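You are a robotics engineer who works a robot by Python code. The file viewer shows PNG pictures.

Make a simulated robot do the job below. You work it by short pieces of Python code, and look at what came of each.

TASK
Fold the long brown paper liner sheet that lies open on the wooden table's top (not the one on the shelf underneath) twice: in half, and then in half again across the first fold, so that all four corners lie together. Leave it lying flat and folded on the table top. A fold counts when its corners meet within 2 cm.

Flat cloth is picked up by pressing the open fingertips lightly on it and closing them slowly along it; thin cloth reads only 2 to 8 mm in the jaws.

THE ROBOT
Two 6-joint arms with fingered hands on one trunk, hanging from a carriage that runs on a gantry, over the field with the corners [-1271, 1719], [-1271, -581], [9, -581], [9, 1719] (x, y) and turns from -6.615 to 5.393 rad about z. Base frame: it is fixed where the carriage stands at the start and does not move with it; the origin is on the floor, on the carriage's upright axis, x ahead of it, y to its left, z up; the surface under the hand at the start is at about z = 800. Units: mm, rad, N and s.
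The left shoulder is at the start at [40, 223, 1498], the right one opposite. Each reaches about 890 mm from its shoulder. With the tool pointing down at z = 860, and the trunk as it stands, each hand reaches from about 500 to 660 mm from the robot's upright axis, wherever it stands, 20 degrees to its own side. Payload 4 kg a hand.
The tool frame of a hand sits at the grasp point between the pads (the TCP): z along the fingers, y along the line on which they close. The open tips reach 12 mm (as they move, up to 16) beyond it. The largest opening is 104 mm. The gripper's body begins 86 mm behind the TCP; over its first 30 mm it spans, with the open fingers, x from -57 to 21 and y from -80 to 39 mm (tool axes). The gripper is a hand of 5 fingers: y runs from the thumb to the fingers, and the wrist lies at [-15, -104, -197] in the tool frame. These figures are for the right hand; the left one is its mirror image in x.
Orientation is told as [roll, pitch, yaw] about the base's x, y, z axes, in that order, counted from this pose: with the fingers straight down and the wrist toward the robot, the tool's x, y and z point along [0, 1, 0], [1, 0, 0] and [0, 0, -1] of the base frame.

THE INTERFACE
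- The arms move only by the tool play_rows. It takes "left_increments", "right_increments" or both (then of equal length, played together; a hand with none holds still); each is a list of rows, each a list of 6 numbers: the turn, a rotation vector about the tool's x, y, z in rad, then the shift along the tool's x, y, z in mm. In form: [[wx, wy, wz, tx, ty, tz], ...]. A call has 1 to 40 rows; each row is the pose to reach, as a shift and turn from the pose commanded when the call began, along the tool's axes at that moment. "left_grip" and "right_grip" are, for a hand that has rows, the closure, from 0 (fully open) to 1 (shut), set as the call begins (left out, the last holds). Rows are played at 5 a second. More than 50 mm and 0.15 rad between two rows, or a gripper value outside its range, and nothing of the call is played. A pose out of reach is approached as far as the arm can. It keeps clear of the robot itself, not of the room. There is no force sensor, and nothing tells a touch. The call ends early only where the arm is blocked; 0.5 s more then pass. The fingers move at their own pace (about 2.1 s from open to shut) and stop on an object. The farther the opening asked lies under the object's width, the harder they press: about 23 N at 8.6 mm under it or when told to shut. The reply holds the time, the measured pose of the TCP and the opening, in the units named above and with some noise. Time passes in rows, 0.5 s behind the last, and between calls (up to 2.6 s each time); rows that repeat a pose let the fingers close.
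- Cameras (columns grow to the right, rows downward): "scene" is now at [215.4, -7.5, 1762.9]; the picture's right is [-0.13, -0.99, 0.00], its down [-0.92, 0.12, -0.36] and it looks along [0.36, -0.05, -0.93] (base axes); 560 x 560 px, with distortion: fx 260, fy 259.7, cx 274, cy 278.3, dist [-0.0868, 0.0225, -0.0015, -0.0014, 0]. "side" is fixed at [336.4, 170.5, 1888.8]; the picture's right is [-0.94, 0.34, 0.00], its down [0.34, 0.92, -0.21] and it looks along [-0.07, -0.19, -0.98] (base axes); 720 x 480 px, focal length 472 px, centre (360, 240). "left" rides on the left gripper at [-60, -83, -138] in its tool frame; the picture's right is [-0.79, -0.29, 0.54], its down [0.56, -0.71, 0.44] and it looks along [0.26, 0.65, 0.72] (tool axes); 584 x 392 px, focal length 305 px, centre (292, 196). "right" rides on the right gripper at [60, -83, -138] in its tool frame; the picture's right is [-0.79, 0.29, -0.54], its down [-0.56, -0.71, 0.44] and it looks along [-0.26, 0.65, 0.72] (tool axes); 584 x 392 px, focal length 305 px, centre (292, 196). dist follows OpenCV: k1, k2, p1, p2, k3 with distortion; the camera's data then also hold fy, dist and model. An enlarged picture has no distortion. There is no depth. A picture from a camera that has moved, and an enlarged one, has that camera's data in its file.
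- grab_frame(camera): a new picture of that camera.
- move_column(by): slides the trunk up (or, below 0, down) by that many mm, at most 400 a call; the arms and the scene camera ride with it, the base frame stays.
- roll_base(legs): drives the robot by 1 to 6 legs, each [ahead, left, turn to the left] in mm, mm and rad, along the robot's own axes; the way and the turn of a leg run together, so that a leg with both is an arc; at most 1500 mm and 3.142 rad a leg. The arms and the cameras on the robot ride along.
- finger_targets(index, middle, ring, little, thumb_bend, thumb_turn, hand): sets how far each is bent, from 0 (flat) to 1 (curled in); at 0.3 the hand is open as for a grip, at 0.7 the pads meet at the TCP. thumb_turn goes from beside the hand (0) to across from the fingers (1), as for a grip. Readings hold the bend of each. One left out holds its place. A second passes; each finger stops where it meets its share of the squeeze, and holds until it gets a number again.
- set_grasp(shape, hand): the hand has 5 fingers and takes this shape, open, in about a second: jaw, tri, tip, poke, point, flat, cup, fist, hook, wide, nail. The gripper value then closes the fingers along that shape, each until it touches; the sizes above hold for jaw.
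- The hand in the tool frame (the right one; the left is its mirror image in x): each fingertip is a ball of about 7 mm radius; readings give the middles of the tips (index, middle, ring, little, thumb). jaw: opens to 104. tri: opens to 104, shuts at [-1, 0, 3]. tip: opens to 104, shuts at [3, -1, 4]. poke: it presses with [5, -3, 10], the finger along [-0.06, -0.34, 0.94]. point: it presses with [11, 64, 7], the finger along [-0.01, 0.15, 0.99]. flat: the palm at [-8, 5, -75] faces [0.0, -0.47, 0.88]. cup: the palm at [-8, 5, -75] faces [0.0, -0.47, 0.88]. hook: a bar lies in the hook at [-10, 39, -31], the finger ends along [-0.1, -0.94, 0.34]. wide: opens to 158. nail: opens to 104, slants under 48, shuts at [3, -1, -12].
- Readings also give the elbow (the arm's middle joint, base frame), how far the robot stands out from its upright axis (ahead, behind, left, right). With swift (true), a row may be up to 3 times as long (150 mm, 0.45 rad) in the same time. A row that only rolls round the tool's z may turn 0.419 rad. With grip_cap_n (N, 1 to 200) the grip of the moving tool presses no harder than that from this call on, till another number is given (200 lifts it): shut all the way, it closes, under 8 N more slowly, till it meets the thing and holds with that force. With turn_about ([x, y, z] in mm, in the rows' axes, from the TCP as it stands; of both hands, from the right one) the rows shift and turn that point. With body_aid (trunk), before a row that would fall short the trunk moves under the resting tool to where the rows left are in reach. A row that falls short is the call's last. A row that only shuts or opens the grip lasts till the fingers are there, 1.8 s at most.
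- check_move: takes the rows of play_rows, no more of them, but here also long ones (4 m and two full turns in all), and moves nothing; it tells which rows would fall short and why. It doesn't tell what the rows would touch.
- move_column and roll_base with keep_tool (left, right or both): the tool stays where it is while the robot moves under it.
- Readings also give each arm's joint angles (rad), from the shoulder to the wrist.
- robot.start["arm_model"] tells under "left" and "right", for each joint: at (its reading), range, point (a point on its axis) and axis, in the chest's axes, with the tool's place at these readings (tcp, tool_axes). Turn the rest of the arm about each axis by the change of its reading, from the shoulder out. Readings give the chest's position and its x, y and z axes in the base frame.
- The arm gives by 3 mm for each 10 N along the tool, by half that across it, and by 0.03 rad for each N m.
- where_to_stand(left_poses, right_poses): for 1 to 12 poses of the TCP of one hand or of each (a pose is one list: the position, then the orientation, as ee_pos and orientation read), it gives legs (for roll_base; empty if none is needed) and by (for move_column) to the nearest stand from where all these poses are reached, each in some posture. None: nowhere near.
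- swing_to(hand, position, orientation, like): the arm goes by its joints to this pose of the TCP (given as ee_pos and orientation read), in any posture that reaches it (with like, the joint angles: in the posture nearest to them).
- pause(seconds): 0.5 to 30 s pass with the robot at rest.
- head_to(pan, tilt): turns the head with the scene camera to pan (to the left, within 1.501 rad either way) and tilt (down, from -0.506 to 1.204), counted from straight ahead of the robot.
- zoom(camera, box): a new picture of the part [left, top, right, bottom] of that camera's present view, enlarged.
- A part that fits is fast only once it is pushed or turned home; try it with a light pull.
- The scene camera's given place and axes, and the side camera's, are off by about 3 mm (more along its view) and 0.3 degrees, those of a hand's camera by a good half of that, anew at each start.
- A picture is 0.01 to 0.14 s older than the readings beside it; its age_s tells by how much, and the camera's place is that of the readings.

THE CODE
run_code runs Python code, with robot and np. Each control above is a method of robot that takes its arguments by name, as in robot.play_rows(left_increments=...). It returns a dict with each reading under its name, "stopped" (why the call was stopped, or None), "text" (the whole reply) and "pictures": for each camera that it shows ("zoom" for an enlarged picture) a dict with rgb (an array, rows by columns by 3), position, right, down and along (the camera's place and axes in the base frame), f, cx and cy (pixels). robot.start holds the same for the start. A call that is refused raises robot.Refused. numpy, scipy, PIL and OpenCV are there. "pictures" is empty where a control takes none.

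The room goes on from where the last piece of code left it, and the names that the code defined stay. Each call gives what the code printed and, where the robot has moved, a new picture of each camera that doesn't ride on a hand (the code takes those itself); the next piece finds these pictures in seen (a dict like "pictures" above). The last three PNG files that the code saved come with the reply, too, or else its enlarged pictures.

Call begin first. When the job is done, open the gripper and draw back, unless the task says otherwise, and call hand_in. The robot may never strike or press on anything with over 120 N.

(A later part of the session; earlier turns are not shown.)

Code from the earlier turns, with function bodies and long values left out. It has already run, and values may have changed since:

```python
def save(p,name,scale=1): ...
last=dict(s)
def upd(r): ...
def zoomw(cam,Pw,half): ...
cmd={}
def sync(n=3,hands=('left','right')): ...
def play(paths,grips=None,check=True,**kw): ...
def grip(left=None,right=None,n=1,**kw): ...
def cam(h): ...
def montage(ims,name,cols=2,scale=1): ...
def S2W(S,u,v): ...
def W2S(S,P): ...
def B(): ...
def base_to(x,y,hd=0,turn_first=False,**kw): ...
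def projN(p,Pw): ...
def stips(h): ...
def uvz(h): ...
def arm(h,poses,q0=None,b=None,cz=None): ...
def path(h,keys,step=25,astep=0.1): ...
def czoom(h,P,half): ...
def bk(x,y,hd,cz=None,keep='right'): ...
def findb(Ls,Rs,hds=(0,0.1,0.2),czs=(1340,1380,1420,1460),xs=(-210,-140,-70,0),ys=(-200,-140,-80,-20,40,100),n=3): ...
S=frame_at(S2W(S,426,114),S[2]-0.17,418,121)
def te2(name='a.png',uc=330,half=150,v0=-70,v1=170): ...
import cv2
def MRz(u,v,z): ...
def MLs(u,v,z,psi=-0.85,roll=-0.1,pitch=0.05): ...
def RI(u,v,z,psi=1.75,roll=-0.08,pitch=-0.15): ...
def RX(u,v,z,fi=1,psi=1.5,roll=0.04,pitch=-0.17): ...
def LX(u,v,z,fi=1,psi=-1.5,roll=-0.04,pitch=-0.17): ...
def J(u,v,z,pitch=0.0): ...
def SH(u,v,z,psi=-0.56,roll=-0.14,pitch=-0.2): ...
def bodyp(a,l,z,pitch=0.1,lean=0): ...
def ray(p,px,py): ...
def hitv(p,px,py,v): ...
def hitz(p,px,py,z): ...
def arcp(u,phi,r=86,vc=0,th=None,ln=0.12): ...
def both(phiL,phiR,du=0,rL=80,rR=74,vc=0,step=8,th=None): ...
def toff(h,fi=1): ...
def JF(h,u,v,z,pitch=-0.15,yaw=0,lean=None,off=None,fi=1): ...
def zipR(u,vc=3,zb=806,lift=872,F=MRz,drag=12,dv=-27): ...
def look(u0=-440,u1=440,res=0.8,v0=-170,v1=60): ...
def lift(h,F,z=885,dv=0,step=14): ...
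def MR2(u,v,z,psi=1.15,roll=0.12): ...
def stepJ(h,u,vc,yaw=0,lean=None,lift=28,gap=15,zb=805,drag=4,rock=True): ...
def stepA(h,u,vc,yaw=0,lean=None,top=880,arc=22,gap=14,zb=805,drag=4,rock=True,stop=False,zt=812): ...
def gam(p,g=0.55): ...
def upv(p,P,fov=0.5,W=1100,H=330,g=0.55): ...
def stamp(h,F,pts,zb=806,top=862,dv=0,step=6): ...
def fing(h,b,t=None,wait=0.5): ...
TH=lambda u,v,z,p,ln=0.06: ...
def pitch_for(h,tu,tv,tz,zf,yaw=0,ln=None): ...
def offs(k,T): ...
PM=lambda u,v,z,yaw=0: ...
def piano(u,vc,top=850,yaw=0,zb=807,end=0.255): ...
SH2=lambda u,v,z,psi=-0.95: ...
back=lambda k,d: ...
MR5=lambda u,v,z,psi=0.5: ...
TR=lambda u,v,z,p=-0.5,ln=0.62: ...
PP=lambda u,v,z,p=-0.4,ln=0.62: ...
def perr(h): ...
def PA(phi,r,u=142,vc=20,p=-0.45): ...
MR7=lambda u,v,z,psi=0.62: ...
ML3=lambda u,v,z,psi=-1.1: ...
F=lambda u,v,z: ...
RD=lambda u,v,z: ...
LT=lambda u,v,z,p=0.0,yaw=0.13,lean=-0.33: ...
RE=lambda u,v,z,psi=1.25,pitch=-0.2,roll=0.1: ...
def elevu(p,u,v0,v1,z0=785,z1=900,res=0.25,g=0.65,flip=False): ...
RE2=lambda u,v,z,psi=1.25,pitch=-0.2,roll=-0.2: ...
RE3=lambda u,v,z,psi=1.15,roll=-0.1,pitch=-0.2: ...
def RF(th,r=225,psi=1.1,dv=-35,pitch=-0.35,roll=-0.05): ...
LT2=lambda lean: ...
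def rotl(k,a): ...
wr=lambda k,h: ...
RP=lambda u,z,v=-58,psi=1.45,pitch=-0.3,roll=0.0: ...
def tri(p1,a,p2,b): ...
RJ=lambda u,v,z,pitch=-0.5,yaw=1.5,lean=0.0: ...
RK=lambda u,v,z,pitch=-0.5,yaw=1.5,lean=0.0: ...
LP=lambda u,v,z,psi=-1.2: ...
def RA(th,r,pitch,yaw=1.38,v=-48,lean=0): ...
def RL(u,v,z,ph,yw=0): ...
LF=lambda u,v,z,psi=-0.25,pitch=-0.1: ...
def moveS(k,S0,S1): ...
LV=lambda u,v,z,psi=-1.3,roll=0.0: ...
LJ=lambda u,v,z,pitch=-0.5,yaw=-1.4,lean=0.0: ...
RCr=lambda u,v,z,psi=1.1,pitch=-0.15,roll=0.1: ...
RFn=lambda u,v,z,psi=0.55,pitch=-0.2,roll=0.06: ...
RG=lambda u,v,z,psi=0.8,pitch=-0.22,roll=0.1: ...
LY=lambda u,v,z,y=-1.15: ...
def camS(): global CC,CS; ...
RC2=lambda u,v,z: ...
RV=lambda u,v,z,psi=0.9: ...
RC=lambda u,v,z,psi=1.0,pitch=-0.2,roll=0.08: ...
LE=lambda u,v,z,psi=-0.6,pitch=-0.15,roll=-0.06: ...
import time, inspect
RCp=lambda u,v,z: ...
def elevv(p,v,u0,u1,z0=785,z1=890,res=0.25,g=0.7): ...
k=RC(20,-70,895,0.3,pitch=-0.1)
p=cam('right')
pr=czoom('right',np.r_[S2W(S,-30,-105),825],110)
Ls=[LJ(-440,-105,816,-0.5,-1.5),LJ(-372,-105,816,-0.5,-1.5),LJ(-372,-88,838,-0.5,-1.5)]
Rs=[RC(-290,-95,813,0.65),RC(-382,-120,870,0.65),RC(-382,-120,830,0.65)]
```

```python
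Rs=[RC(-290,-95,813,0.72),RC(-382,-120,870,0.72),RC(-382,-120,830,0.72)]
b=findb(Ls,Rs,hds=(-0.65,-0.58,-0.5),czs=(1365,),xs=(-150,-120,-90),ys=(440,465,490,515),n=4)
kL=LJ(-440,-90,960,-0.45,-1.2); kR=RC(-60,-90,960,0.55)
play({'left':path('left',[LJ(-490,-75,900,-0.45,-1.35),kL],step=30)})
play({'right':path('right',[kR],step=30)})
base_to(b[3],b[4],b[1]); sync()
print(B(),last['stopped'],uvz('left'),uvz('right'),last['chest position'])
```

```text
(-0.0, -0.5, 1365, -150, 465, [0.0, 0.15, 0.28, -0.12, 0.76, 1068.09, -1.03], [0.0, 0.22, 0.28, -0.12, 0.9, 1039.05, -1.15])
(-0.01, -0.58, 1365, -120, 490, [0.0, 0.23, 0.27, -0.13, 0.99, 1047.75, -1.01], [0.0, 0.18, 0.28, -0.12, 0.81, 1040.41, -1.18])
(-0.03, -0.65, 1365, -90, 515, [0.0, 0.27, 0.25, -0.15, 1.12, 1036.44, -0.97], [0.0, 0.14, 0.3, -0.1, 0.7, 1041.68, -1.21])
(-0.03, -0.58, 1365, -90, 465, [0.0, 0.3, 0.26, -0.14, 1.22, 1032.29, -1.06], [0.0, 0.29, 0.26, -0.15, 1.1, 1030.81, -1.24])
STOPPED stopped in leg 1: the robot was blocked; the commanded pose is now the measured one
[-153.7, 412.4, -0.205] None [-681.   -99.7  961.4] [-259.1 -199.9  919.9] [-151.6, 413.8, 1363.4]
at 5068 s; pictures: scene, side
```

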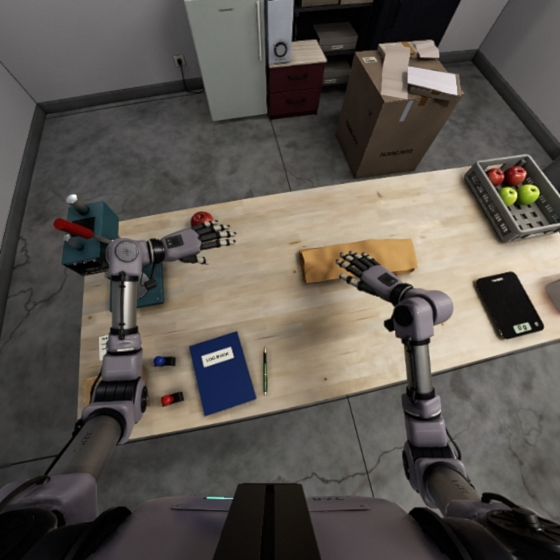

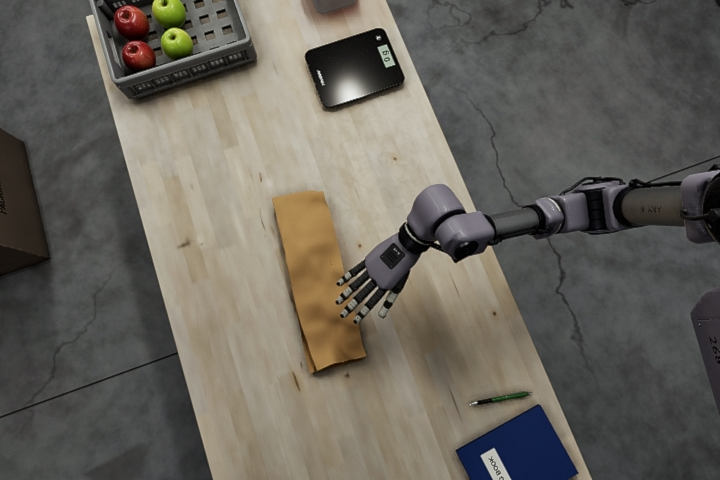

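```python
base_to(-168,260,-0.205); sync()
print(B(),last['stopped'],uvz('left'))
P=np.array([480,800,950.])
p0=robot.start['pictures']['scene']; p1=robot.grab_frame(camera='scene')['pictures']['scene']
def planar(p,z,x0=250,x1=750,y0=600,y1=1050,res=1.0):
    Y,X=np.meshgrid(np.arange(y1,y0,-res),np.arange(x1,x0,-res)); W=np.stack([X,Y,np.full_like(X,z)],-1)
    uv=projN(p,W).astype(np.float32); return cv2.remap(p['rgb'],uv[...,0],uv[...,1],cv2.INTER_CUBIC)
montage([planar(p0,815),planar(p1,815)],'a.png')
save(p0,'b.png',1.5)
save(zoomw('scene',P,90),'c.png')
```

```text
[-163.4, 266.2, -0.204] None [-529.5  -89.1  960. ]
at 5073 s; pictures: scene, side, a.png, b.png, c.png
```

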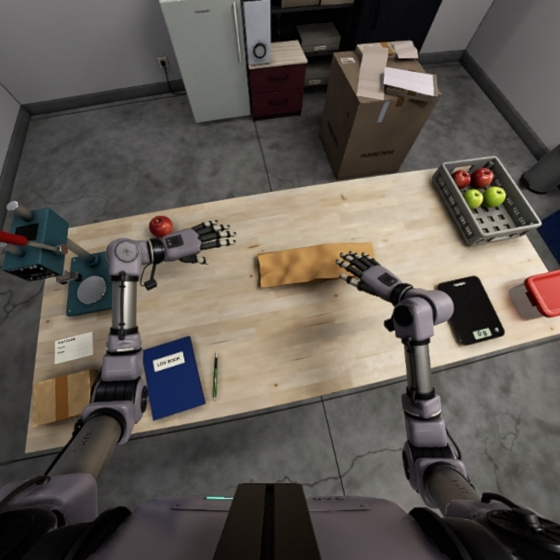

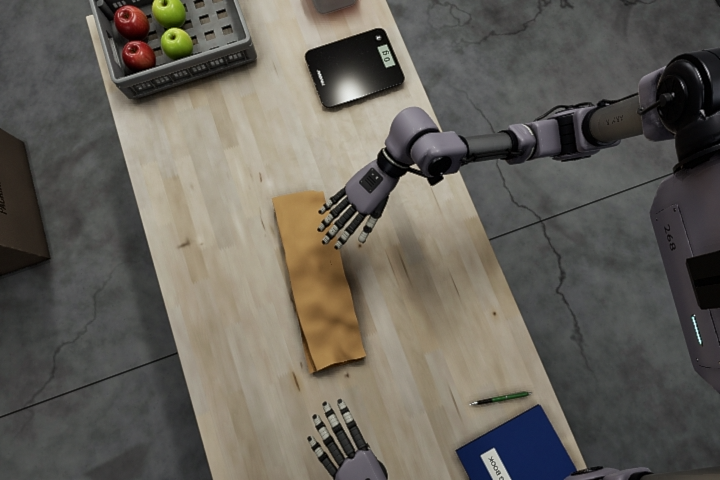

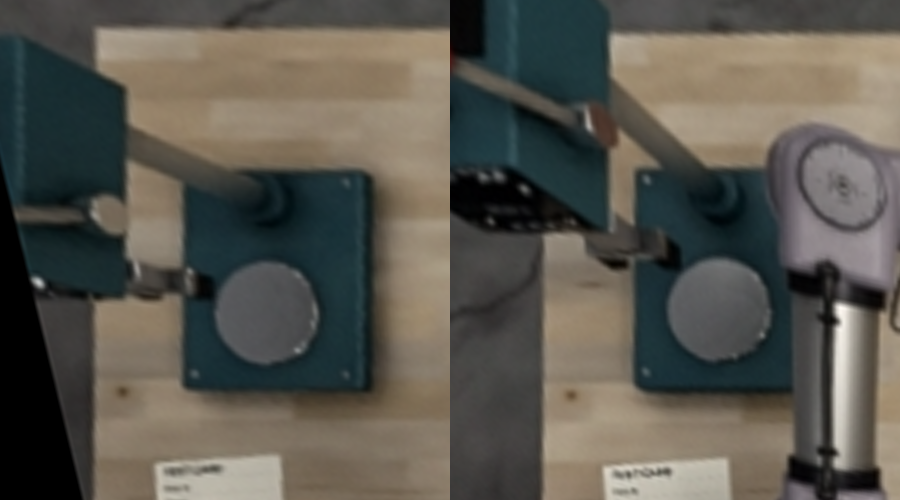

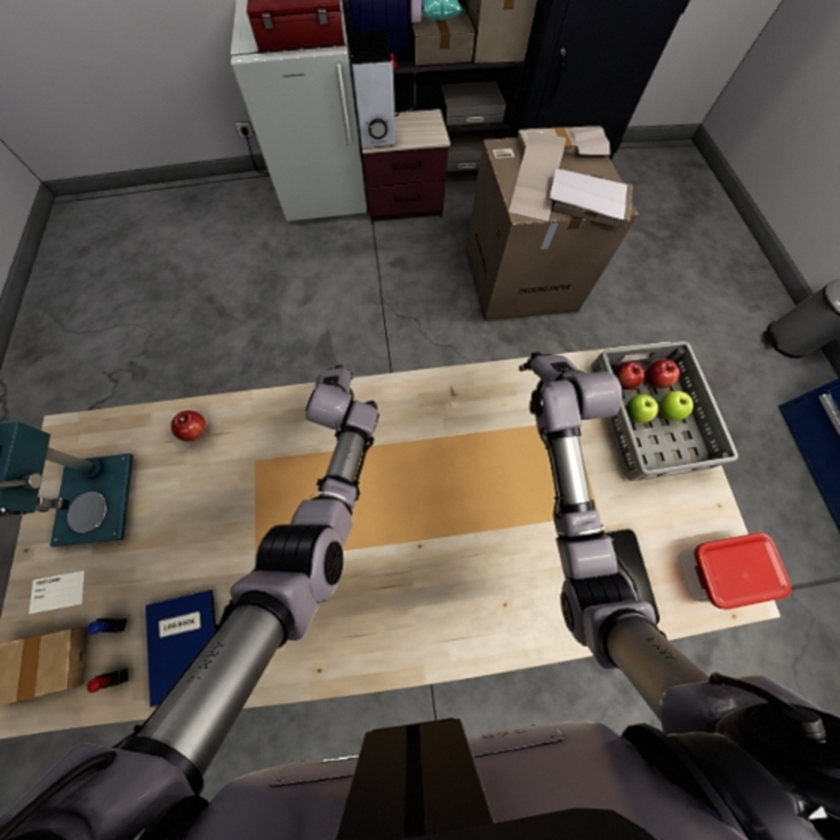

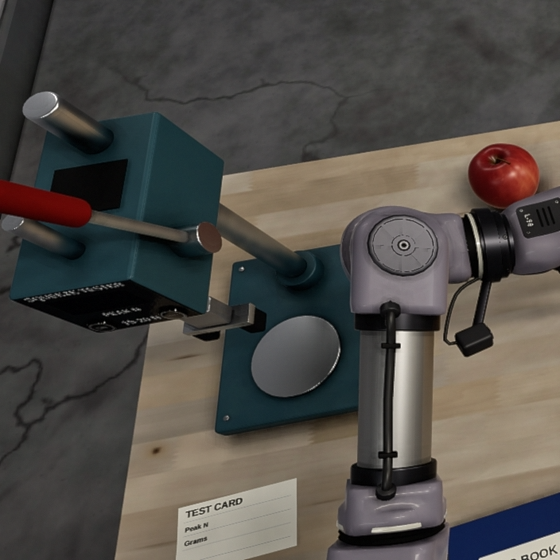

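```python
def wristW(h): 
    w=wr(cmd[h],h); return np.round(np.r_[S2W(S,w[0],w[1]),w[2]])
print(wristW('left'),last['left_elbow'] if 'left_elbow' in last else [ (k,last[k]) for k in last if 'elbow' in k])
upd(robot.roll_base(legs=[[0,0,-0.52-B()[2]]])); sync()
w=wristW('left'); bx,by,bh=B(); print(B(),w,'after slide:',w[:2]+np.array([-140-bx,468-by]))
if w[1]+468-by<570:
    base_to(-140,468,bh); print(B(),last['stopped'],wristW('left'),[ (k,last[k]) for k in last if 'elbow' in k])
print(np.round(arm('left',Ls),2)); print(np.round(arm('right',Rs),2))
```

```text
[ 381.  511. 1092.] [60.4, 539.4, 1057.3]
[-164.1, 265.0, -0.524] [ 430.  326. 1094.] after slide: [454.1 529. ]
[-142.0, 463.6, -0.527] None [ 455.  527. 1094.] [('left_elbow', [160.8, 653.1, 1058.6]), ('right_elbow', [-263.3, 166.0, 1033.1])]
[[ 0.    0.26  0.4   0.39  0.    0.    1.08  1.15 -1.14 -1.48]
 [ 0.    0.2   0.29  0.5  -0.11  0.    0.89  1.08 -1.04 -1.53]
 [ 0.    0.21  0.3   0.53 -0.1   0.    0.92  1.06 -1.07 -1.47]]
[[ 0.    0.22  0.44  0.48  0.04  0.    0.91  0.89 -1.16 -1.33]
 [ 0.    0.43  0.26  0.22 -0.15  0.    1.46  0.63 -1.33 -1.08]
 [ 0.    0.38  0.27  0.24 -0.13  0.    1.31  0.67 -1.23 -1.17]]
at 5079 s; pictures: scene, side
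```

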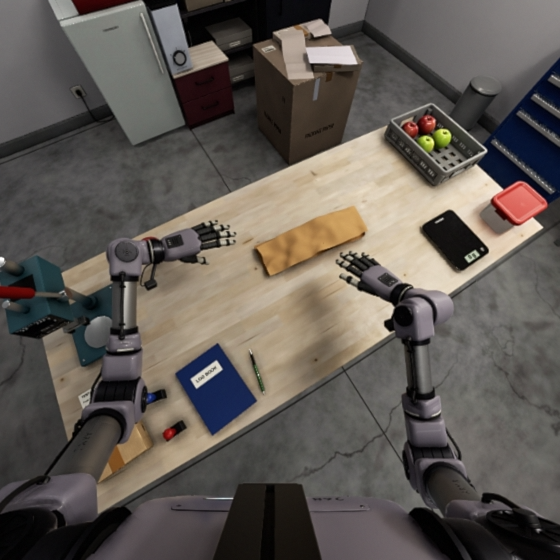

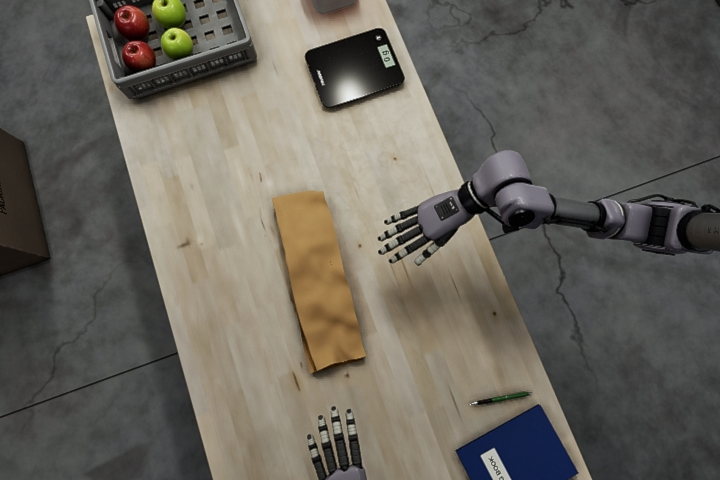

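```python
LJ2=lambda u,v,z,pitch=-0.5,lean=0.0: LJ(u,v,z,pitch,-1.5,lean)
RP=lambda u,v,z: RC(u,v,z,0.72)
play({'left':path('left',[LJ2(-450,-105,900),LJ2(-440,-105,822)],step=25)})
pfree=czoom('left',np.r_[S2W(S,-400,-115),815],70)
play({'right':path('right',[RP(-245,-95,900),RP(-245,-95,850)],step=25)})
play({'right':path('right',[RP(-245,-95,814)],step=6)})
print(stips('left'),stips('right'))
camS()
ppin=czoom('left',np.r_[S2W(S,-400,-115),815],70)
print(W2S(S,ppin['position']),ppin['position'][2])
montage([gam(pfree['rgb'],0.6),gam(ppin['rgb'],0.6)],'a.png')
montage([elevu(p,-402,-160,-40,res=0.15,z1=850) for p in (pfree,ppin)],'b.png',cols=1)
te2('c.png',uc=-350,half=110,v0=-180,v1=40)
```

```text
[[-367.0, -108.0, 882.0], [-359.0, -82.0, 878.0], [-370.0, -57.0, 884.0], [-396.0, -35.0, 886.0], [-452.0, -103.0, 807.0]] [[-255.0, -118.0, 818.0], [-245.0, -93.0, 815.0], [-218.0, -85.0, 815.0], [-185.0, -87.0, 821.0], [-245.0, -166.0, 835.0]]
(np.float64(-574.3034380416045), np.float64(-167.40430416686712)) 904.6
at 5085 s; pictures: scene, side, a.png, b.png, c.png
```

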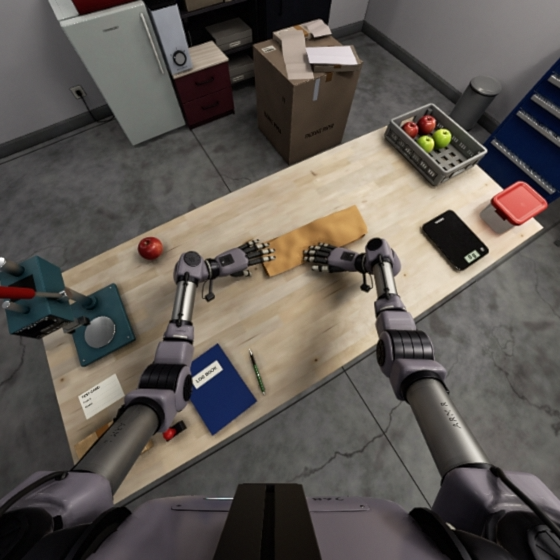

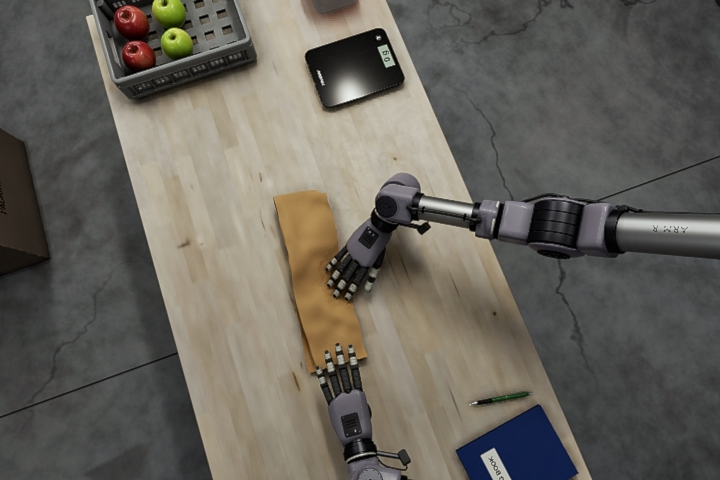

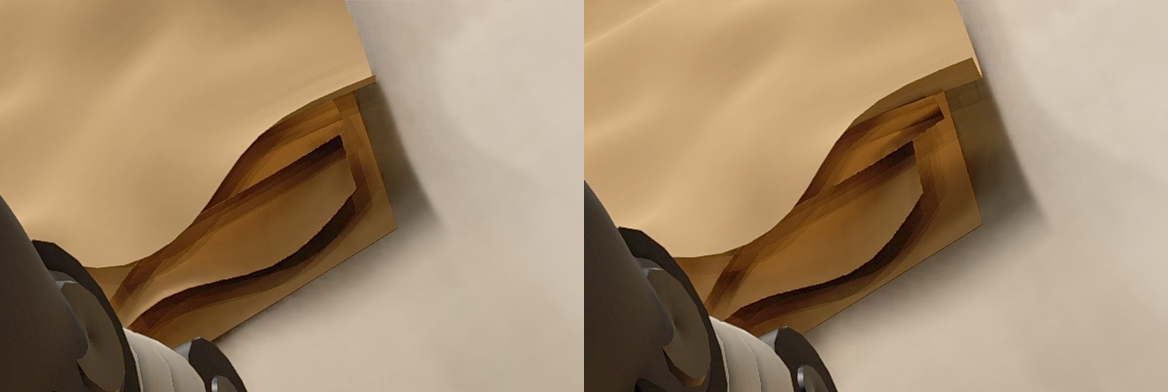

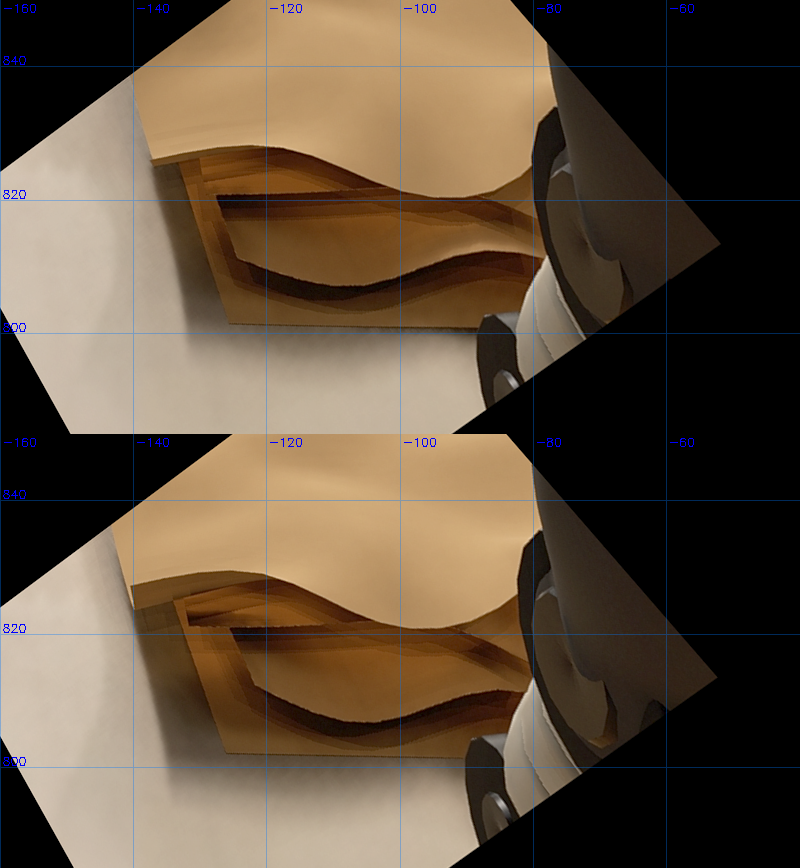

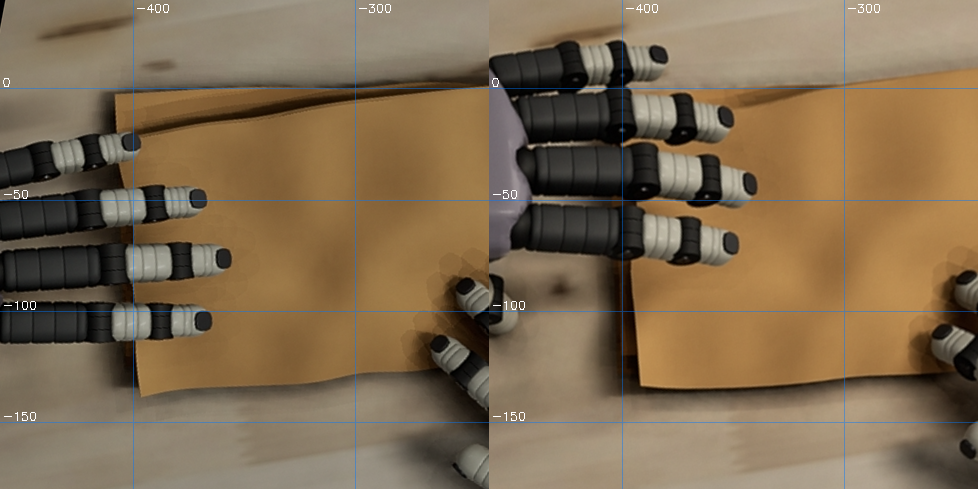

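```python
play({'left':path('left',[LJ2(-440,-105,835)],step=10)})
print({k:last[k] for k in last if k.startswith('left') and ('bend' in k or 'tip' in k or 'finger' in k)})
print(stips('left')); print(toff('left',4))
fing('left',0.06,0.72,wait=1.0)
print({k:last[k] for k in last if k.startswith('left') and ('bend' in k or 'tip' in k or 'finger' in k)})
print(stips('left')); print(toff('left',4))
```

```text
{'left_bend': [0.05, 0.06, 0.04, 0.02, 0.32, 0.98], 'left_fingertips': [[-15.2, 91.9, -19.7], [9.8, 98.4, -11.9], [35.4, 92.7, -20.8], [59.1, 72.8, -33.7], [-5.0, -21.7, 5.9]]}
[[-367.0, -107.0, 895.0], [-360.0, -81.0, 891.0], [-371.0, -56.0, 896.0], [-396.0, -34.0, 898.0], [-456.0, -103.0, 819.0]]
[ -5.  -21.7   5.9]
{'left_bend': [0.05, 0.06, 0.04, 0.02, 0.32, 0.98], 'left_fingertips': [[-15.2, 91.9, -19.7], [9.8, 98.4, -11.9], [35.4, 92.7, -20.8], [59.1, 72.8, -33.7], [-5.5, -19.0, 6.2]]}
[[-367.0, -107.0, 895.0], [-360.0, -81.0, 891.0], [-371.0, -56.0, 896.0], [-396.0, -34.0, 898.0], [-453.0, -103.0, 820.0]]
[ -5.5 -19.    6.2]
at 5088 s; pictures: scene, side
```

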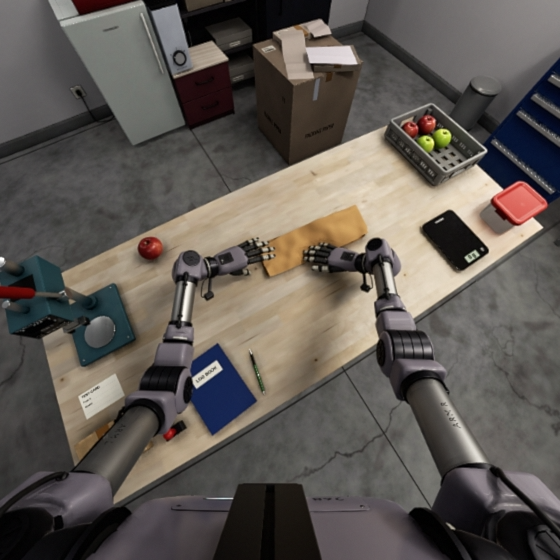

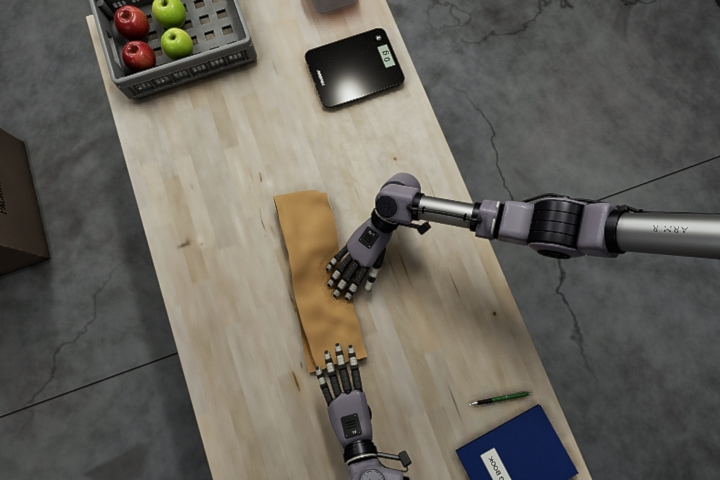

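```python
grip(left=None) if False else None
play({'left':[cmd['left']]},check=False,grip_cap_n=200)
for t in (0.72,0.8):
    upd(robot.finger_targets(hand='left',thumb_bend=t,thumb_turn=1.0)); upd(robot.pause(seconds=1.0))
    print(t,last['left_bend'],toff('left',4),stips('left')[4])
    if toff('left',4)[1]>-6: break
```

```text
0.72 [0.05, 0.06, 0.04, 0.02, 0.21, 1.0] [  2.1 -17.1   5. ] [-453.0, -95.0, 822.0]
0.8 [0.05, 0.06, 0.04, 0.02, 0.32, 1.0] [-0.3 -9.7  4.9] [-446.0, -97.0, 825.0]
at 5093 s; pictures: scene, side
```

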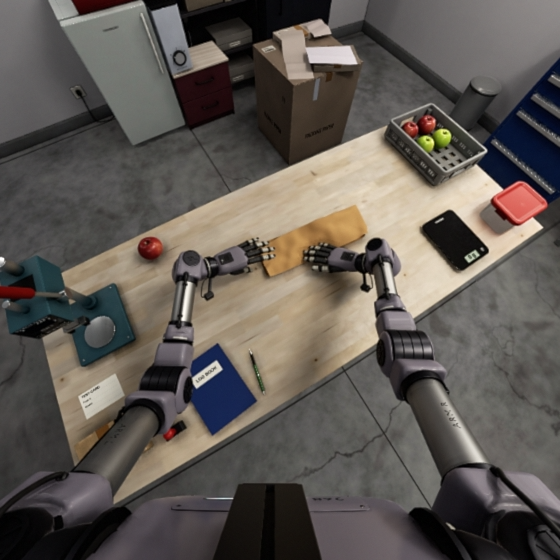

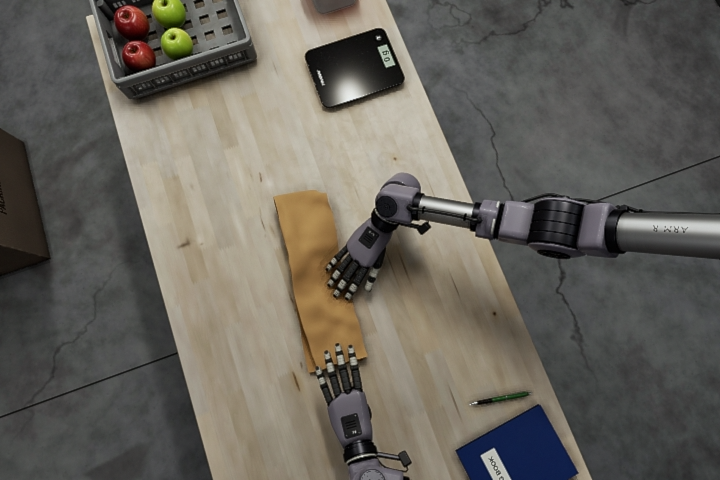

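```python
play({'left':path('left',[LJ2(-465,-105,860)],step=15)})
upd(robot.set_grasp(shape='jaw',hand='left')); sync()
grip(left=1.0,n=12)
print(last['left_bend'],last['left_fingertips'])
fing('left',0.15,None,wait=1.0)
print(last['left_bend'],last['left_fingertips'],stips('left'))
p=cam('left'); save(p,'a.png')
```

```text
[0.7, 0.71, 0.71, 0.71, 0.73, 1.0] [[-6.3, 3.3, 3.9], [10.1, 3.2, 4.1], [26.4, 3.5, -0.3], [44.2, 5.3, -11.2], [1.7, -1.6, 0.6]]
[0.36, 0.16, 0.14, 0.29, 0.94, 1.0] [[-9.7, 48.4, 6.1], [9.7, 83.0, -1.4], [33.3, 79.6, -8.6], [55.1, 54.3, -17.5], [-5.1, 24.5, -11.6]] [[-418.0, -104.0, 876.0], [-393.0, -83.0, 899.0], [-401.0, -60.0, 904.0], [-429.0, -40.0, 900.0], [-448.0, -102.0, 880.0]]
at 5105 s; pictures: scene, side, a.png
```

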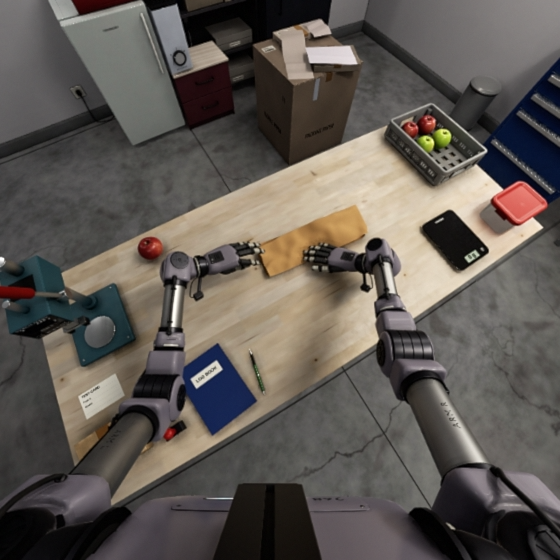

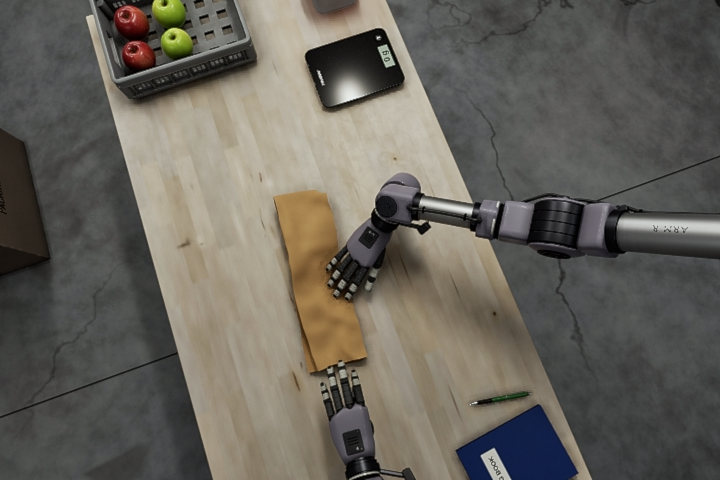

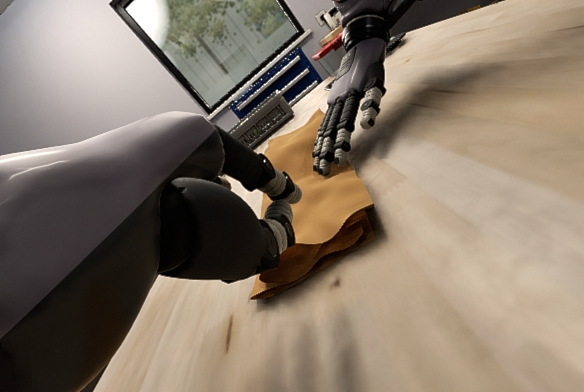

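```python
for i in range(3):
    fing('left',0.12,0.72,wait=1.0)
    print(last['left_bend'],last['left_fingertips'])
    if abs(last['left_bend'][4]-0.72)<0.03 and last['left_bend'][0]<0.15: break
print(stips('left'))
```

```text
[0.19, 0.12, 0.1, 0.14, 0.77, 1.0] [[-13.2, 72.8, -3.8], [9.9, 89.6, -5.9], [34.7, 86.3, -12.8], [57.0, 66.0, -25.7], [0.4, -2.2, -0.1]]
[0.1, 0.12, 0.1, 0.09, 0.8, 1.0] [[-14.7, 83.5, -11.5], [9.9, 89.6, -5.9], [34.7, 86.3, -12.8], [57.9, 69.2, -29.8], [0.8, 1.8, -3.1]]
[0.1, 0.12, 0.1, 0.09, 0.79, 1.0] [[-14.7, 83.5, -11.5], [9.9, 89.6, -5.9], [34.7, 86.3, -12.8], [57.9, 69.2, -29.8], [0.9, 1.4, -4.1]]
[[-395.0, -108.0, 908.0], [-389.0, -82.0, 906.0], [-397.0, -58.0, 911.0], [-422.0, -37.0, 918.0], [-465.0, -97.0, 863.0]]
at 5112 s; pictures: scene, side
```

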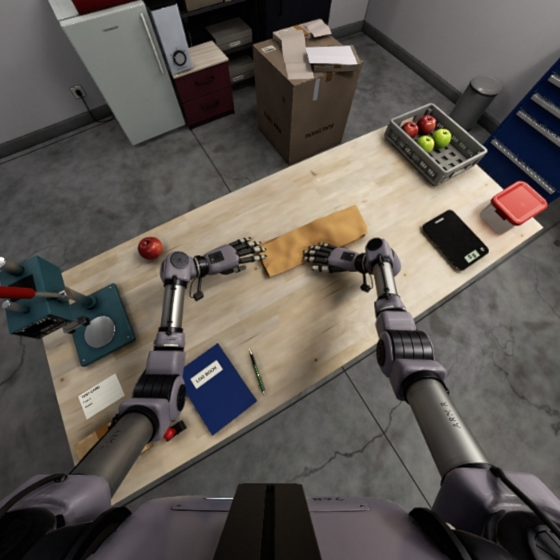

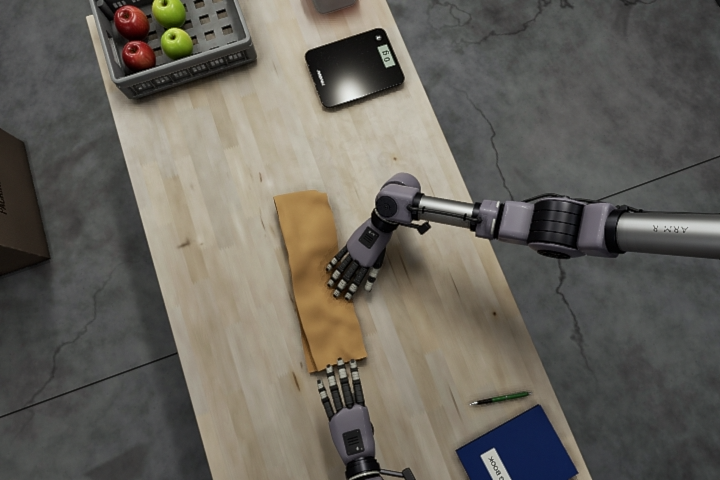

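```python
upd(robot.finger_targets(hand='left',thumb_bend=0.68)); upd(robot.pause(seconds=1.0))
print(last['left_bend'],last['left_fingertips'][4])
oT2=toff('left',4)
LT=lambda u,v,z,pitch=-0.45,lean=0.0,yaw=-1.5: JF('left',u,v,z,pitch,yaw,lean,off=oT2)
play({'left':path('left',[LT(-430,-108,835)],step=12)})
play({'left':path('left',[LT(-420,-108,816)],step=4)})
print(stips('left'))
p=czoom('left',np.r_[S2W(S,-402,-112),815],80); save(gam(p['rgb'],0.6),'a.png',1.4); save(cam('left'),'b.png')
```

```text
[0.1, 0.12, 0.1, 0.09, 0.42, 1.0] [1.6, -7.1, -0.2]
[[-342.0, -119.0, 868.0], [-336.0, -94.0, 866.0], [-344.0, -69.0, 870.0], [-368.0, -48.0, 878.0], [-419.0, -108.0, 818.0]]
at 5117 s; pictures: scene, side, a.png, b.png
```

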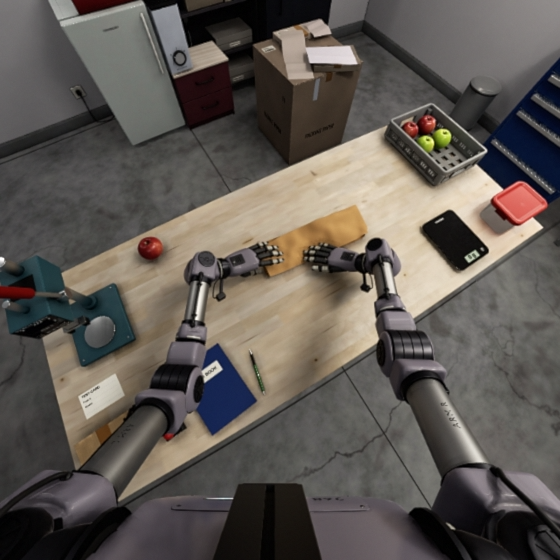

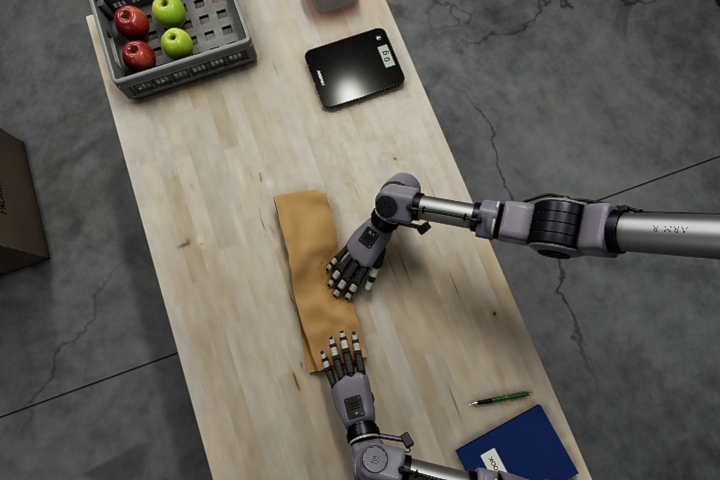

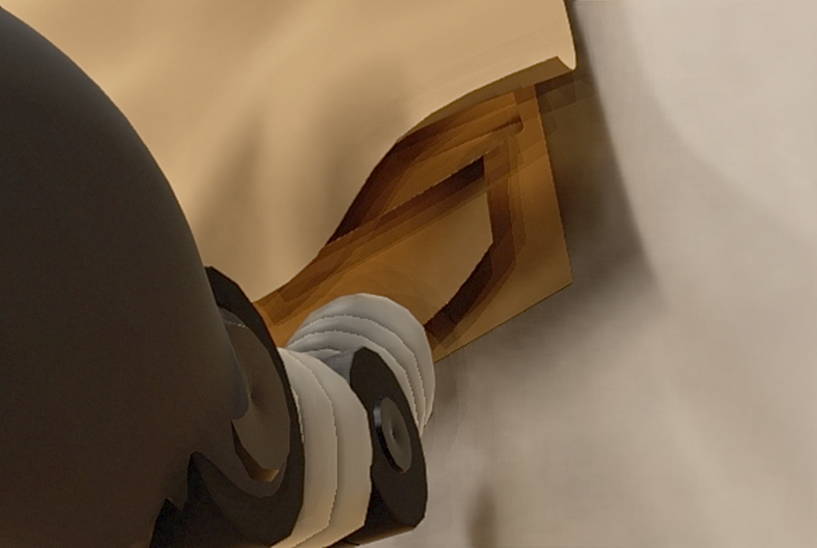

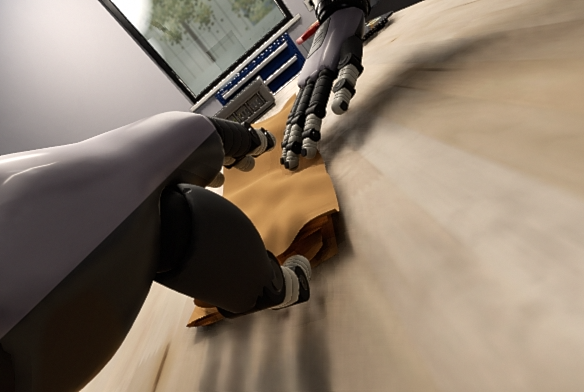

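```python
play({'left':path('left',[LT(-416,-109,813,-0.42)],step=3)})
print(stips('left')[4], uvz('left'), np.round(np.array(last['left_ee_pos'])-cmd['left'][0],1))
play({'left':path('left',[LT(-402,-109,812.5,-0.42),LT(-394,-109,812.5,-0.42)],step=3)})
print(stips('left')[4], np.round(np.array(last['left_ee_pos'])-cmd['left'][0],1))
p=czoom('left',np.r_[S2W(S,-398,-115),818],80); save(gam(p['rgb'],0.6),'a.png',1.4)
```

```text
[-416.0, -109.0, 814.0] [-409.3 -110.1  815.7] [-0.3  0.3  1. ]
[-395.0, -109.0, 813.0] [0.5 1.3 0.8]
at 5120 s; pictures: scene, side, a.png
```

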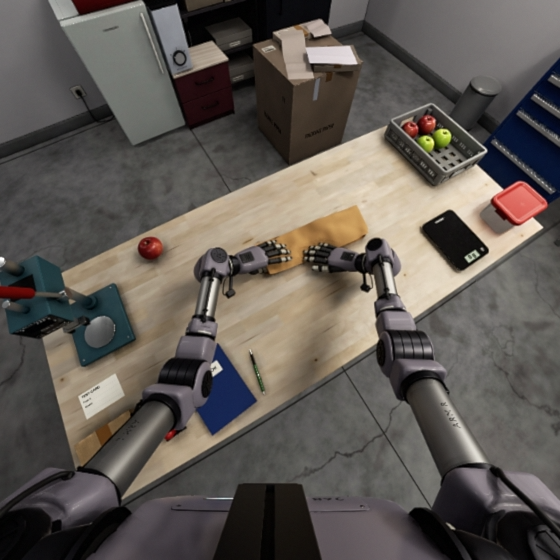

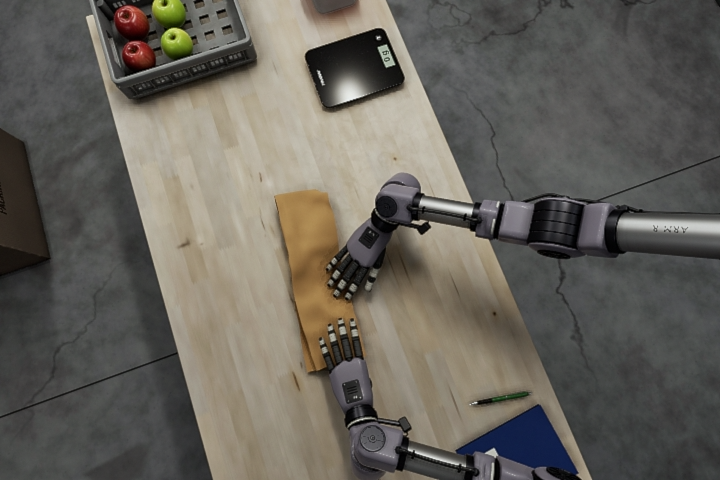

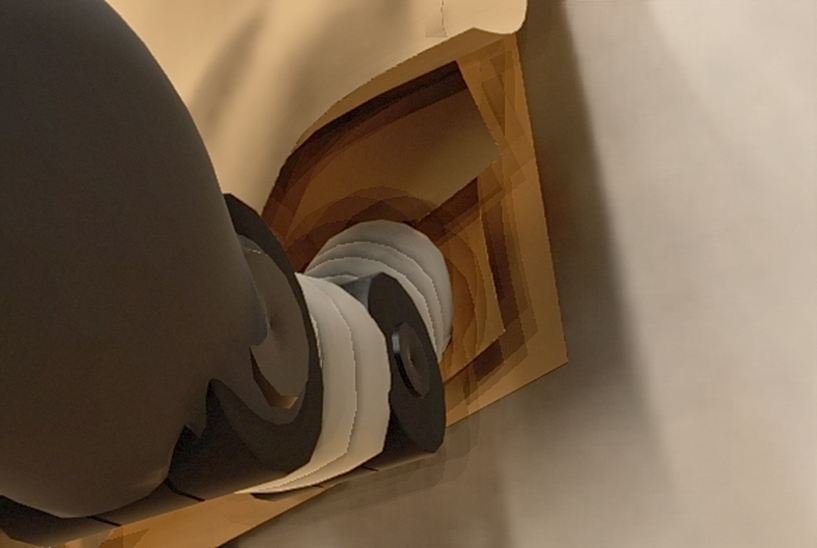

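```python
play({'left':path('left',[LT(-394,-109,822,-0.55),LT(-394,-109,828,-0.62)],step=3,astep=0.04)})
print(stips('left')[4], np.round(np.array(last['left_ee_pos'])-cmd['left'][0],1))
p=czoom('left',np.r_[S2W(S,-396,-115),822],80); a=gam(p['rgb'],0.6); print(p['position'])
save(a,'a.png',1.4)
camS(); te2('c.png',uc=-350,half=110,v0=-180,v1=40)
```

```text
[-395.0, -110.0, 830.0] [-0.7  0.7  2.3]
[312.8 350.7 897.5]
at 5121 s; pictures: scene, side, a.png, c.png
```

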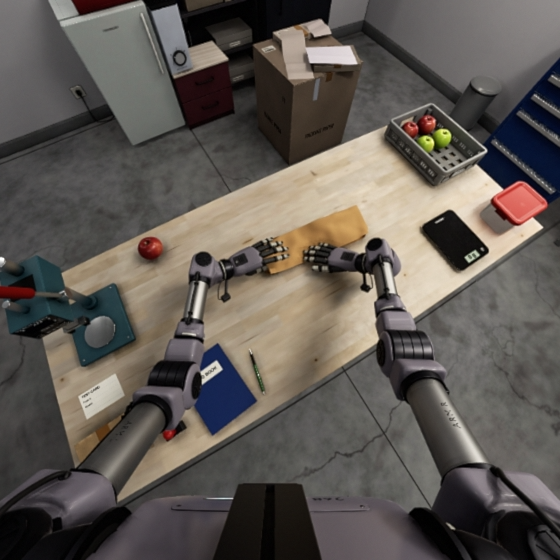

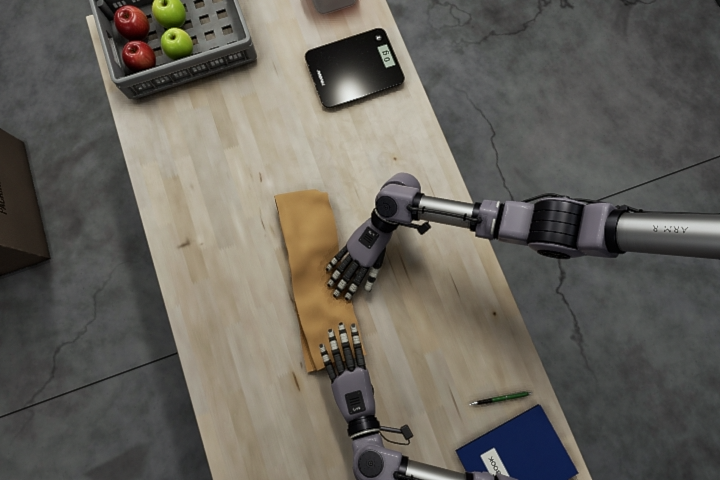

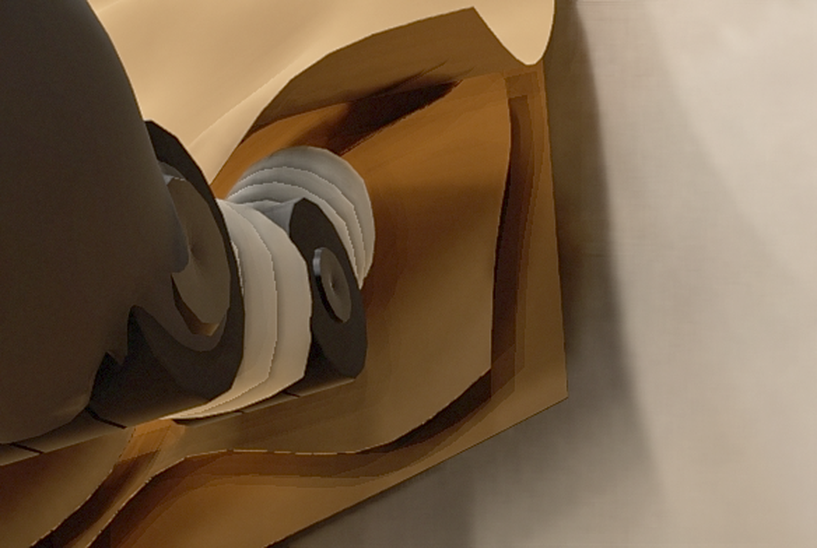

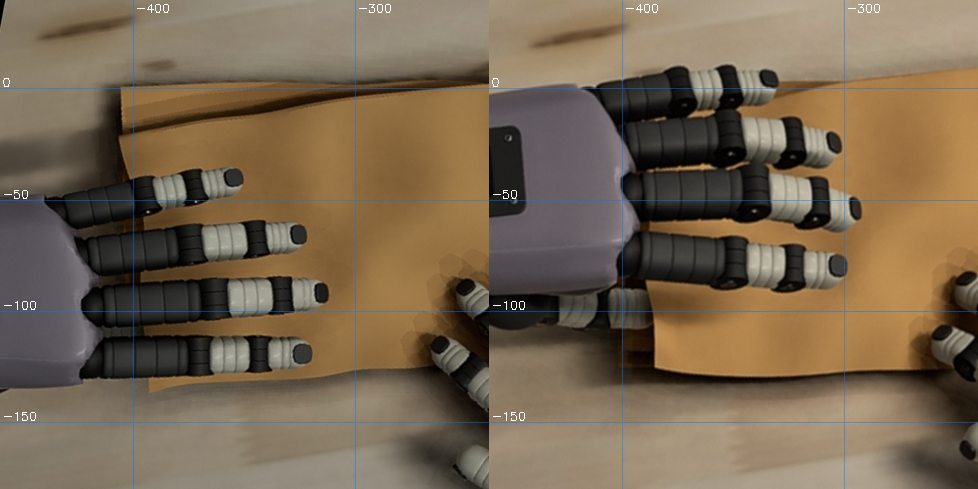

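```python
play({'left':path('left',[LT(-384,-107,825,-0.6)],step=3,astep=0.04)})
a=gam(czoom('left',np.r_[S2W(S,-390,-115),825],95)['rgb'],0.6)
play({'left':path('left',[LT(-374,-103,823,-0.56)],step=3,astep=0.04)})
print(stips('left')[4], np.round(np.array(last['left_ee_pos'])-cmd['left'][0],1))
b=gam(czoom('left',np.r_[S2W(S,-385,-115),825],95)['rgb'],0.6)
montage([a,b],'a.png')
camS(); te2('c.png',uc=-350,half=110,v0=-180,v1=40)
```

```text
[-377.0, -104.0, 824.0] [-0.5  2.7  0.7]
at 5124 s; pictures: scene, side, a.png, c.png
```

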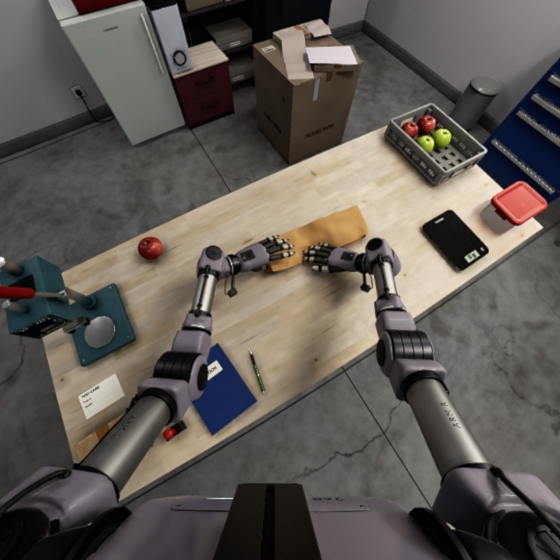

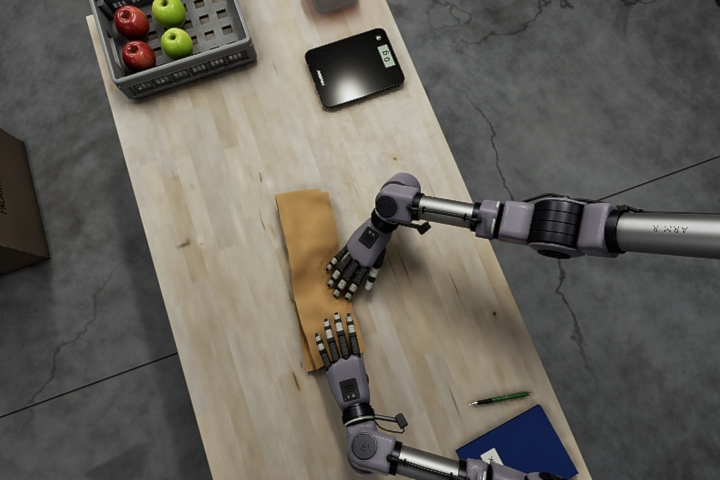

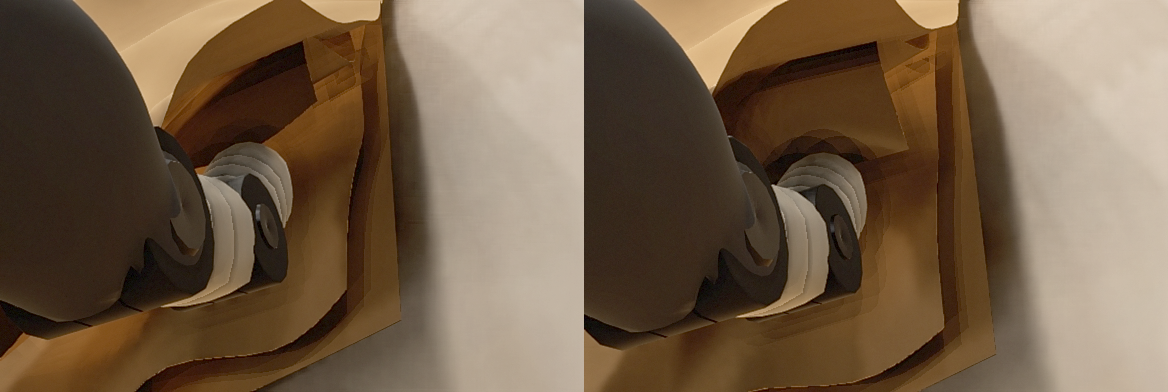

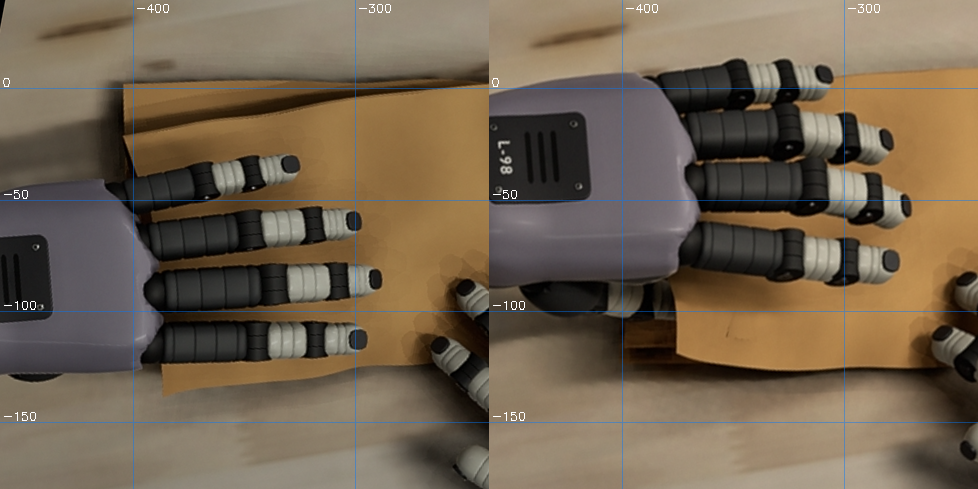

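```python
play({'left':path('left',[LT(-392,-107,824,-0.56),LT(-402,-108,822,-0.52),LT(-440,-105,824,-0.48)],step=5,astep=0.04)})
pp_=czoom('left',np.r_[S2W(S,-400,-115),815],75)
lift('right',RP,z=890,dv=-60)
pf=czoom('left',np.r_[S2W(S,-400,-115),815],75)
montage([gam(pp_['rgb'],0.6),gam(pf['rgb'],0.6)],'a.png')
montage([elevu(p,-402,-160,-40,res=0.15,z1=850) for p in (pp_,pf)],'b.png',cols=1)
camS(); te2('c.png',uc=-350,half=110,v0=-180,v1=40)
```

```text
at 5130 s; pictures: scene, side, a.png, b.png, c.png
```

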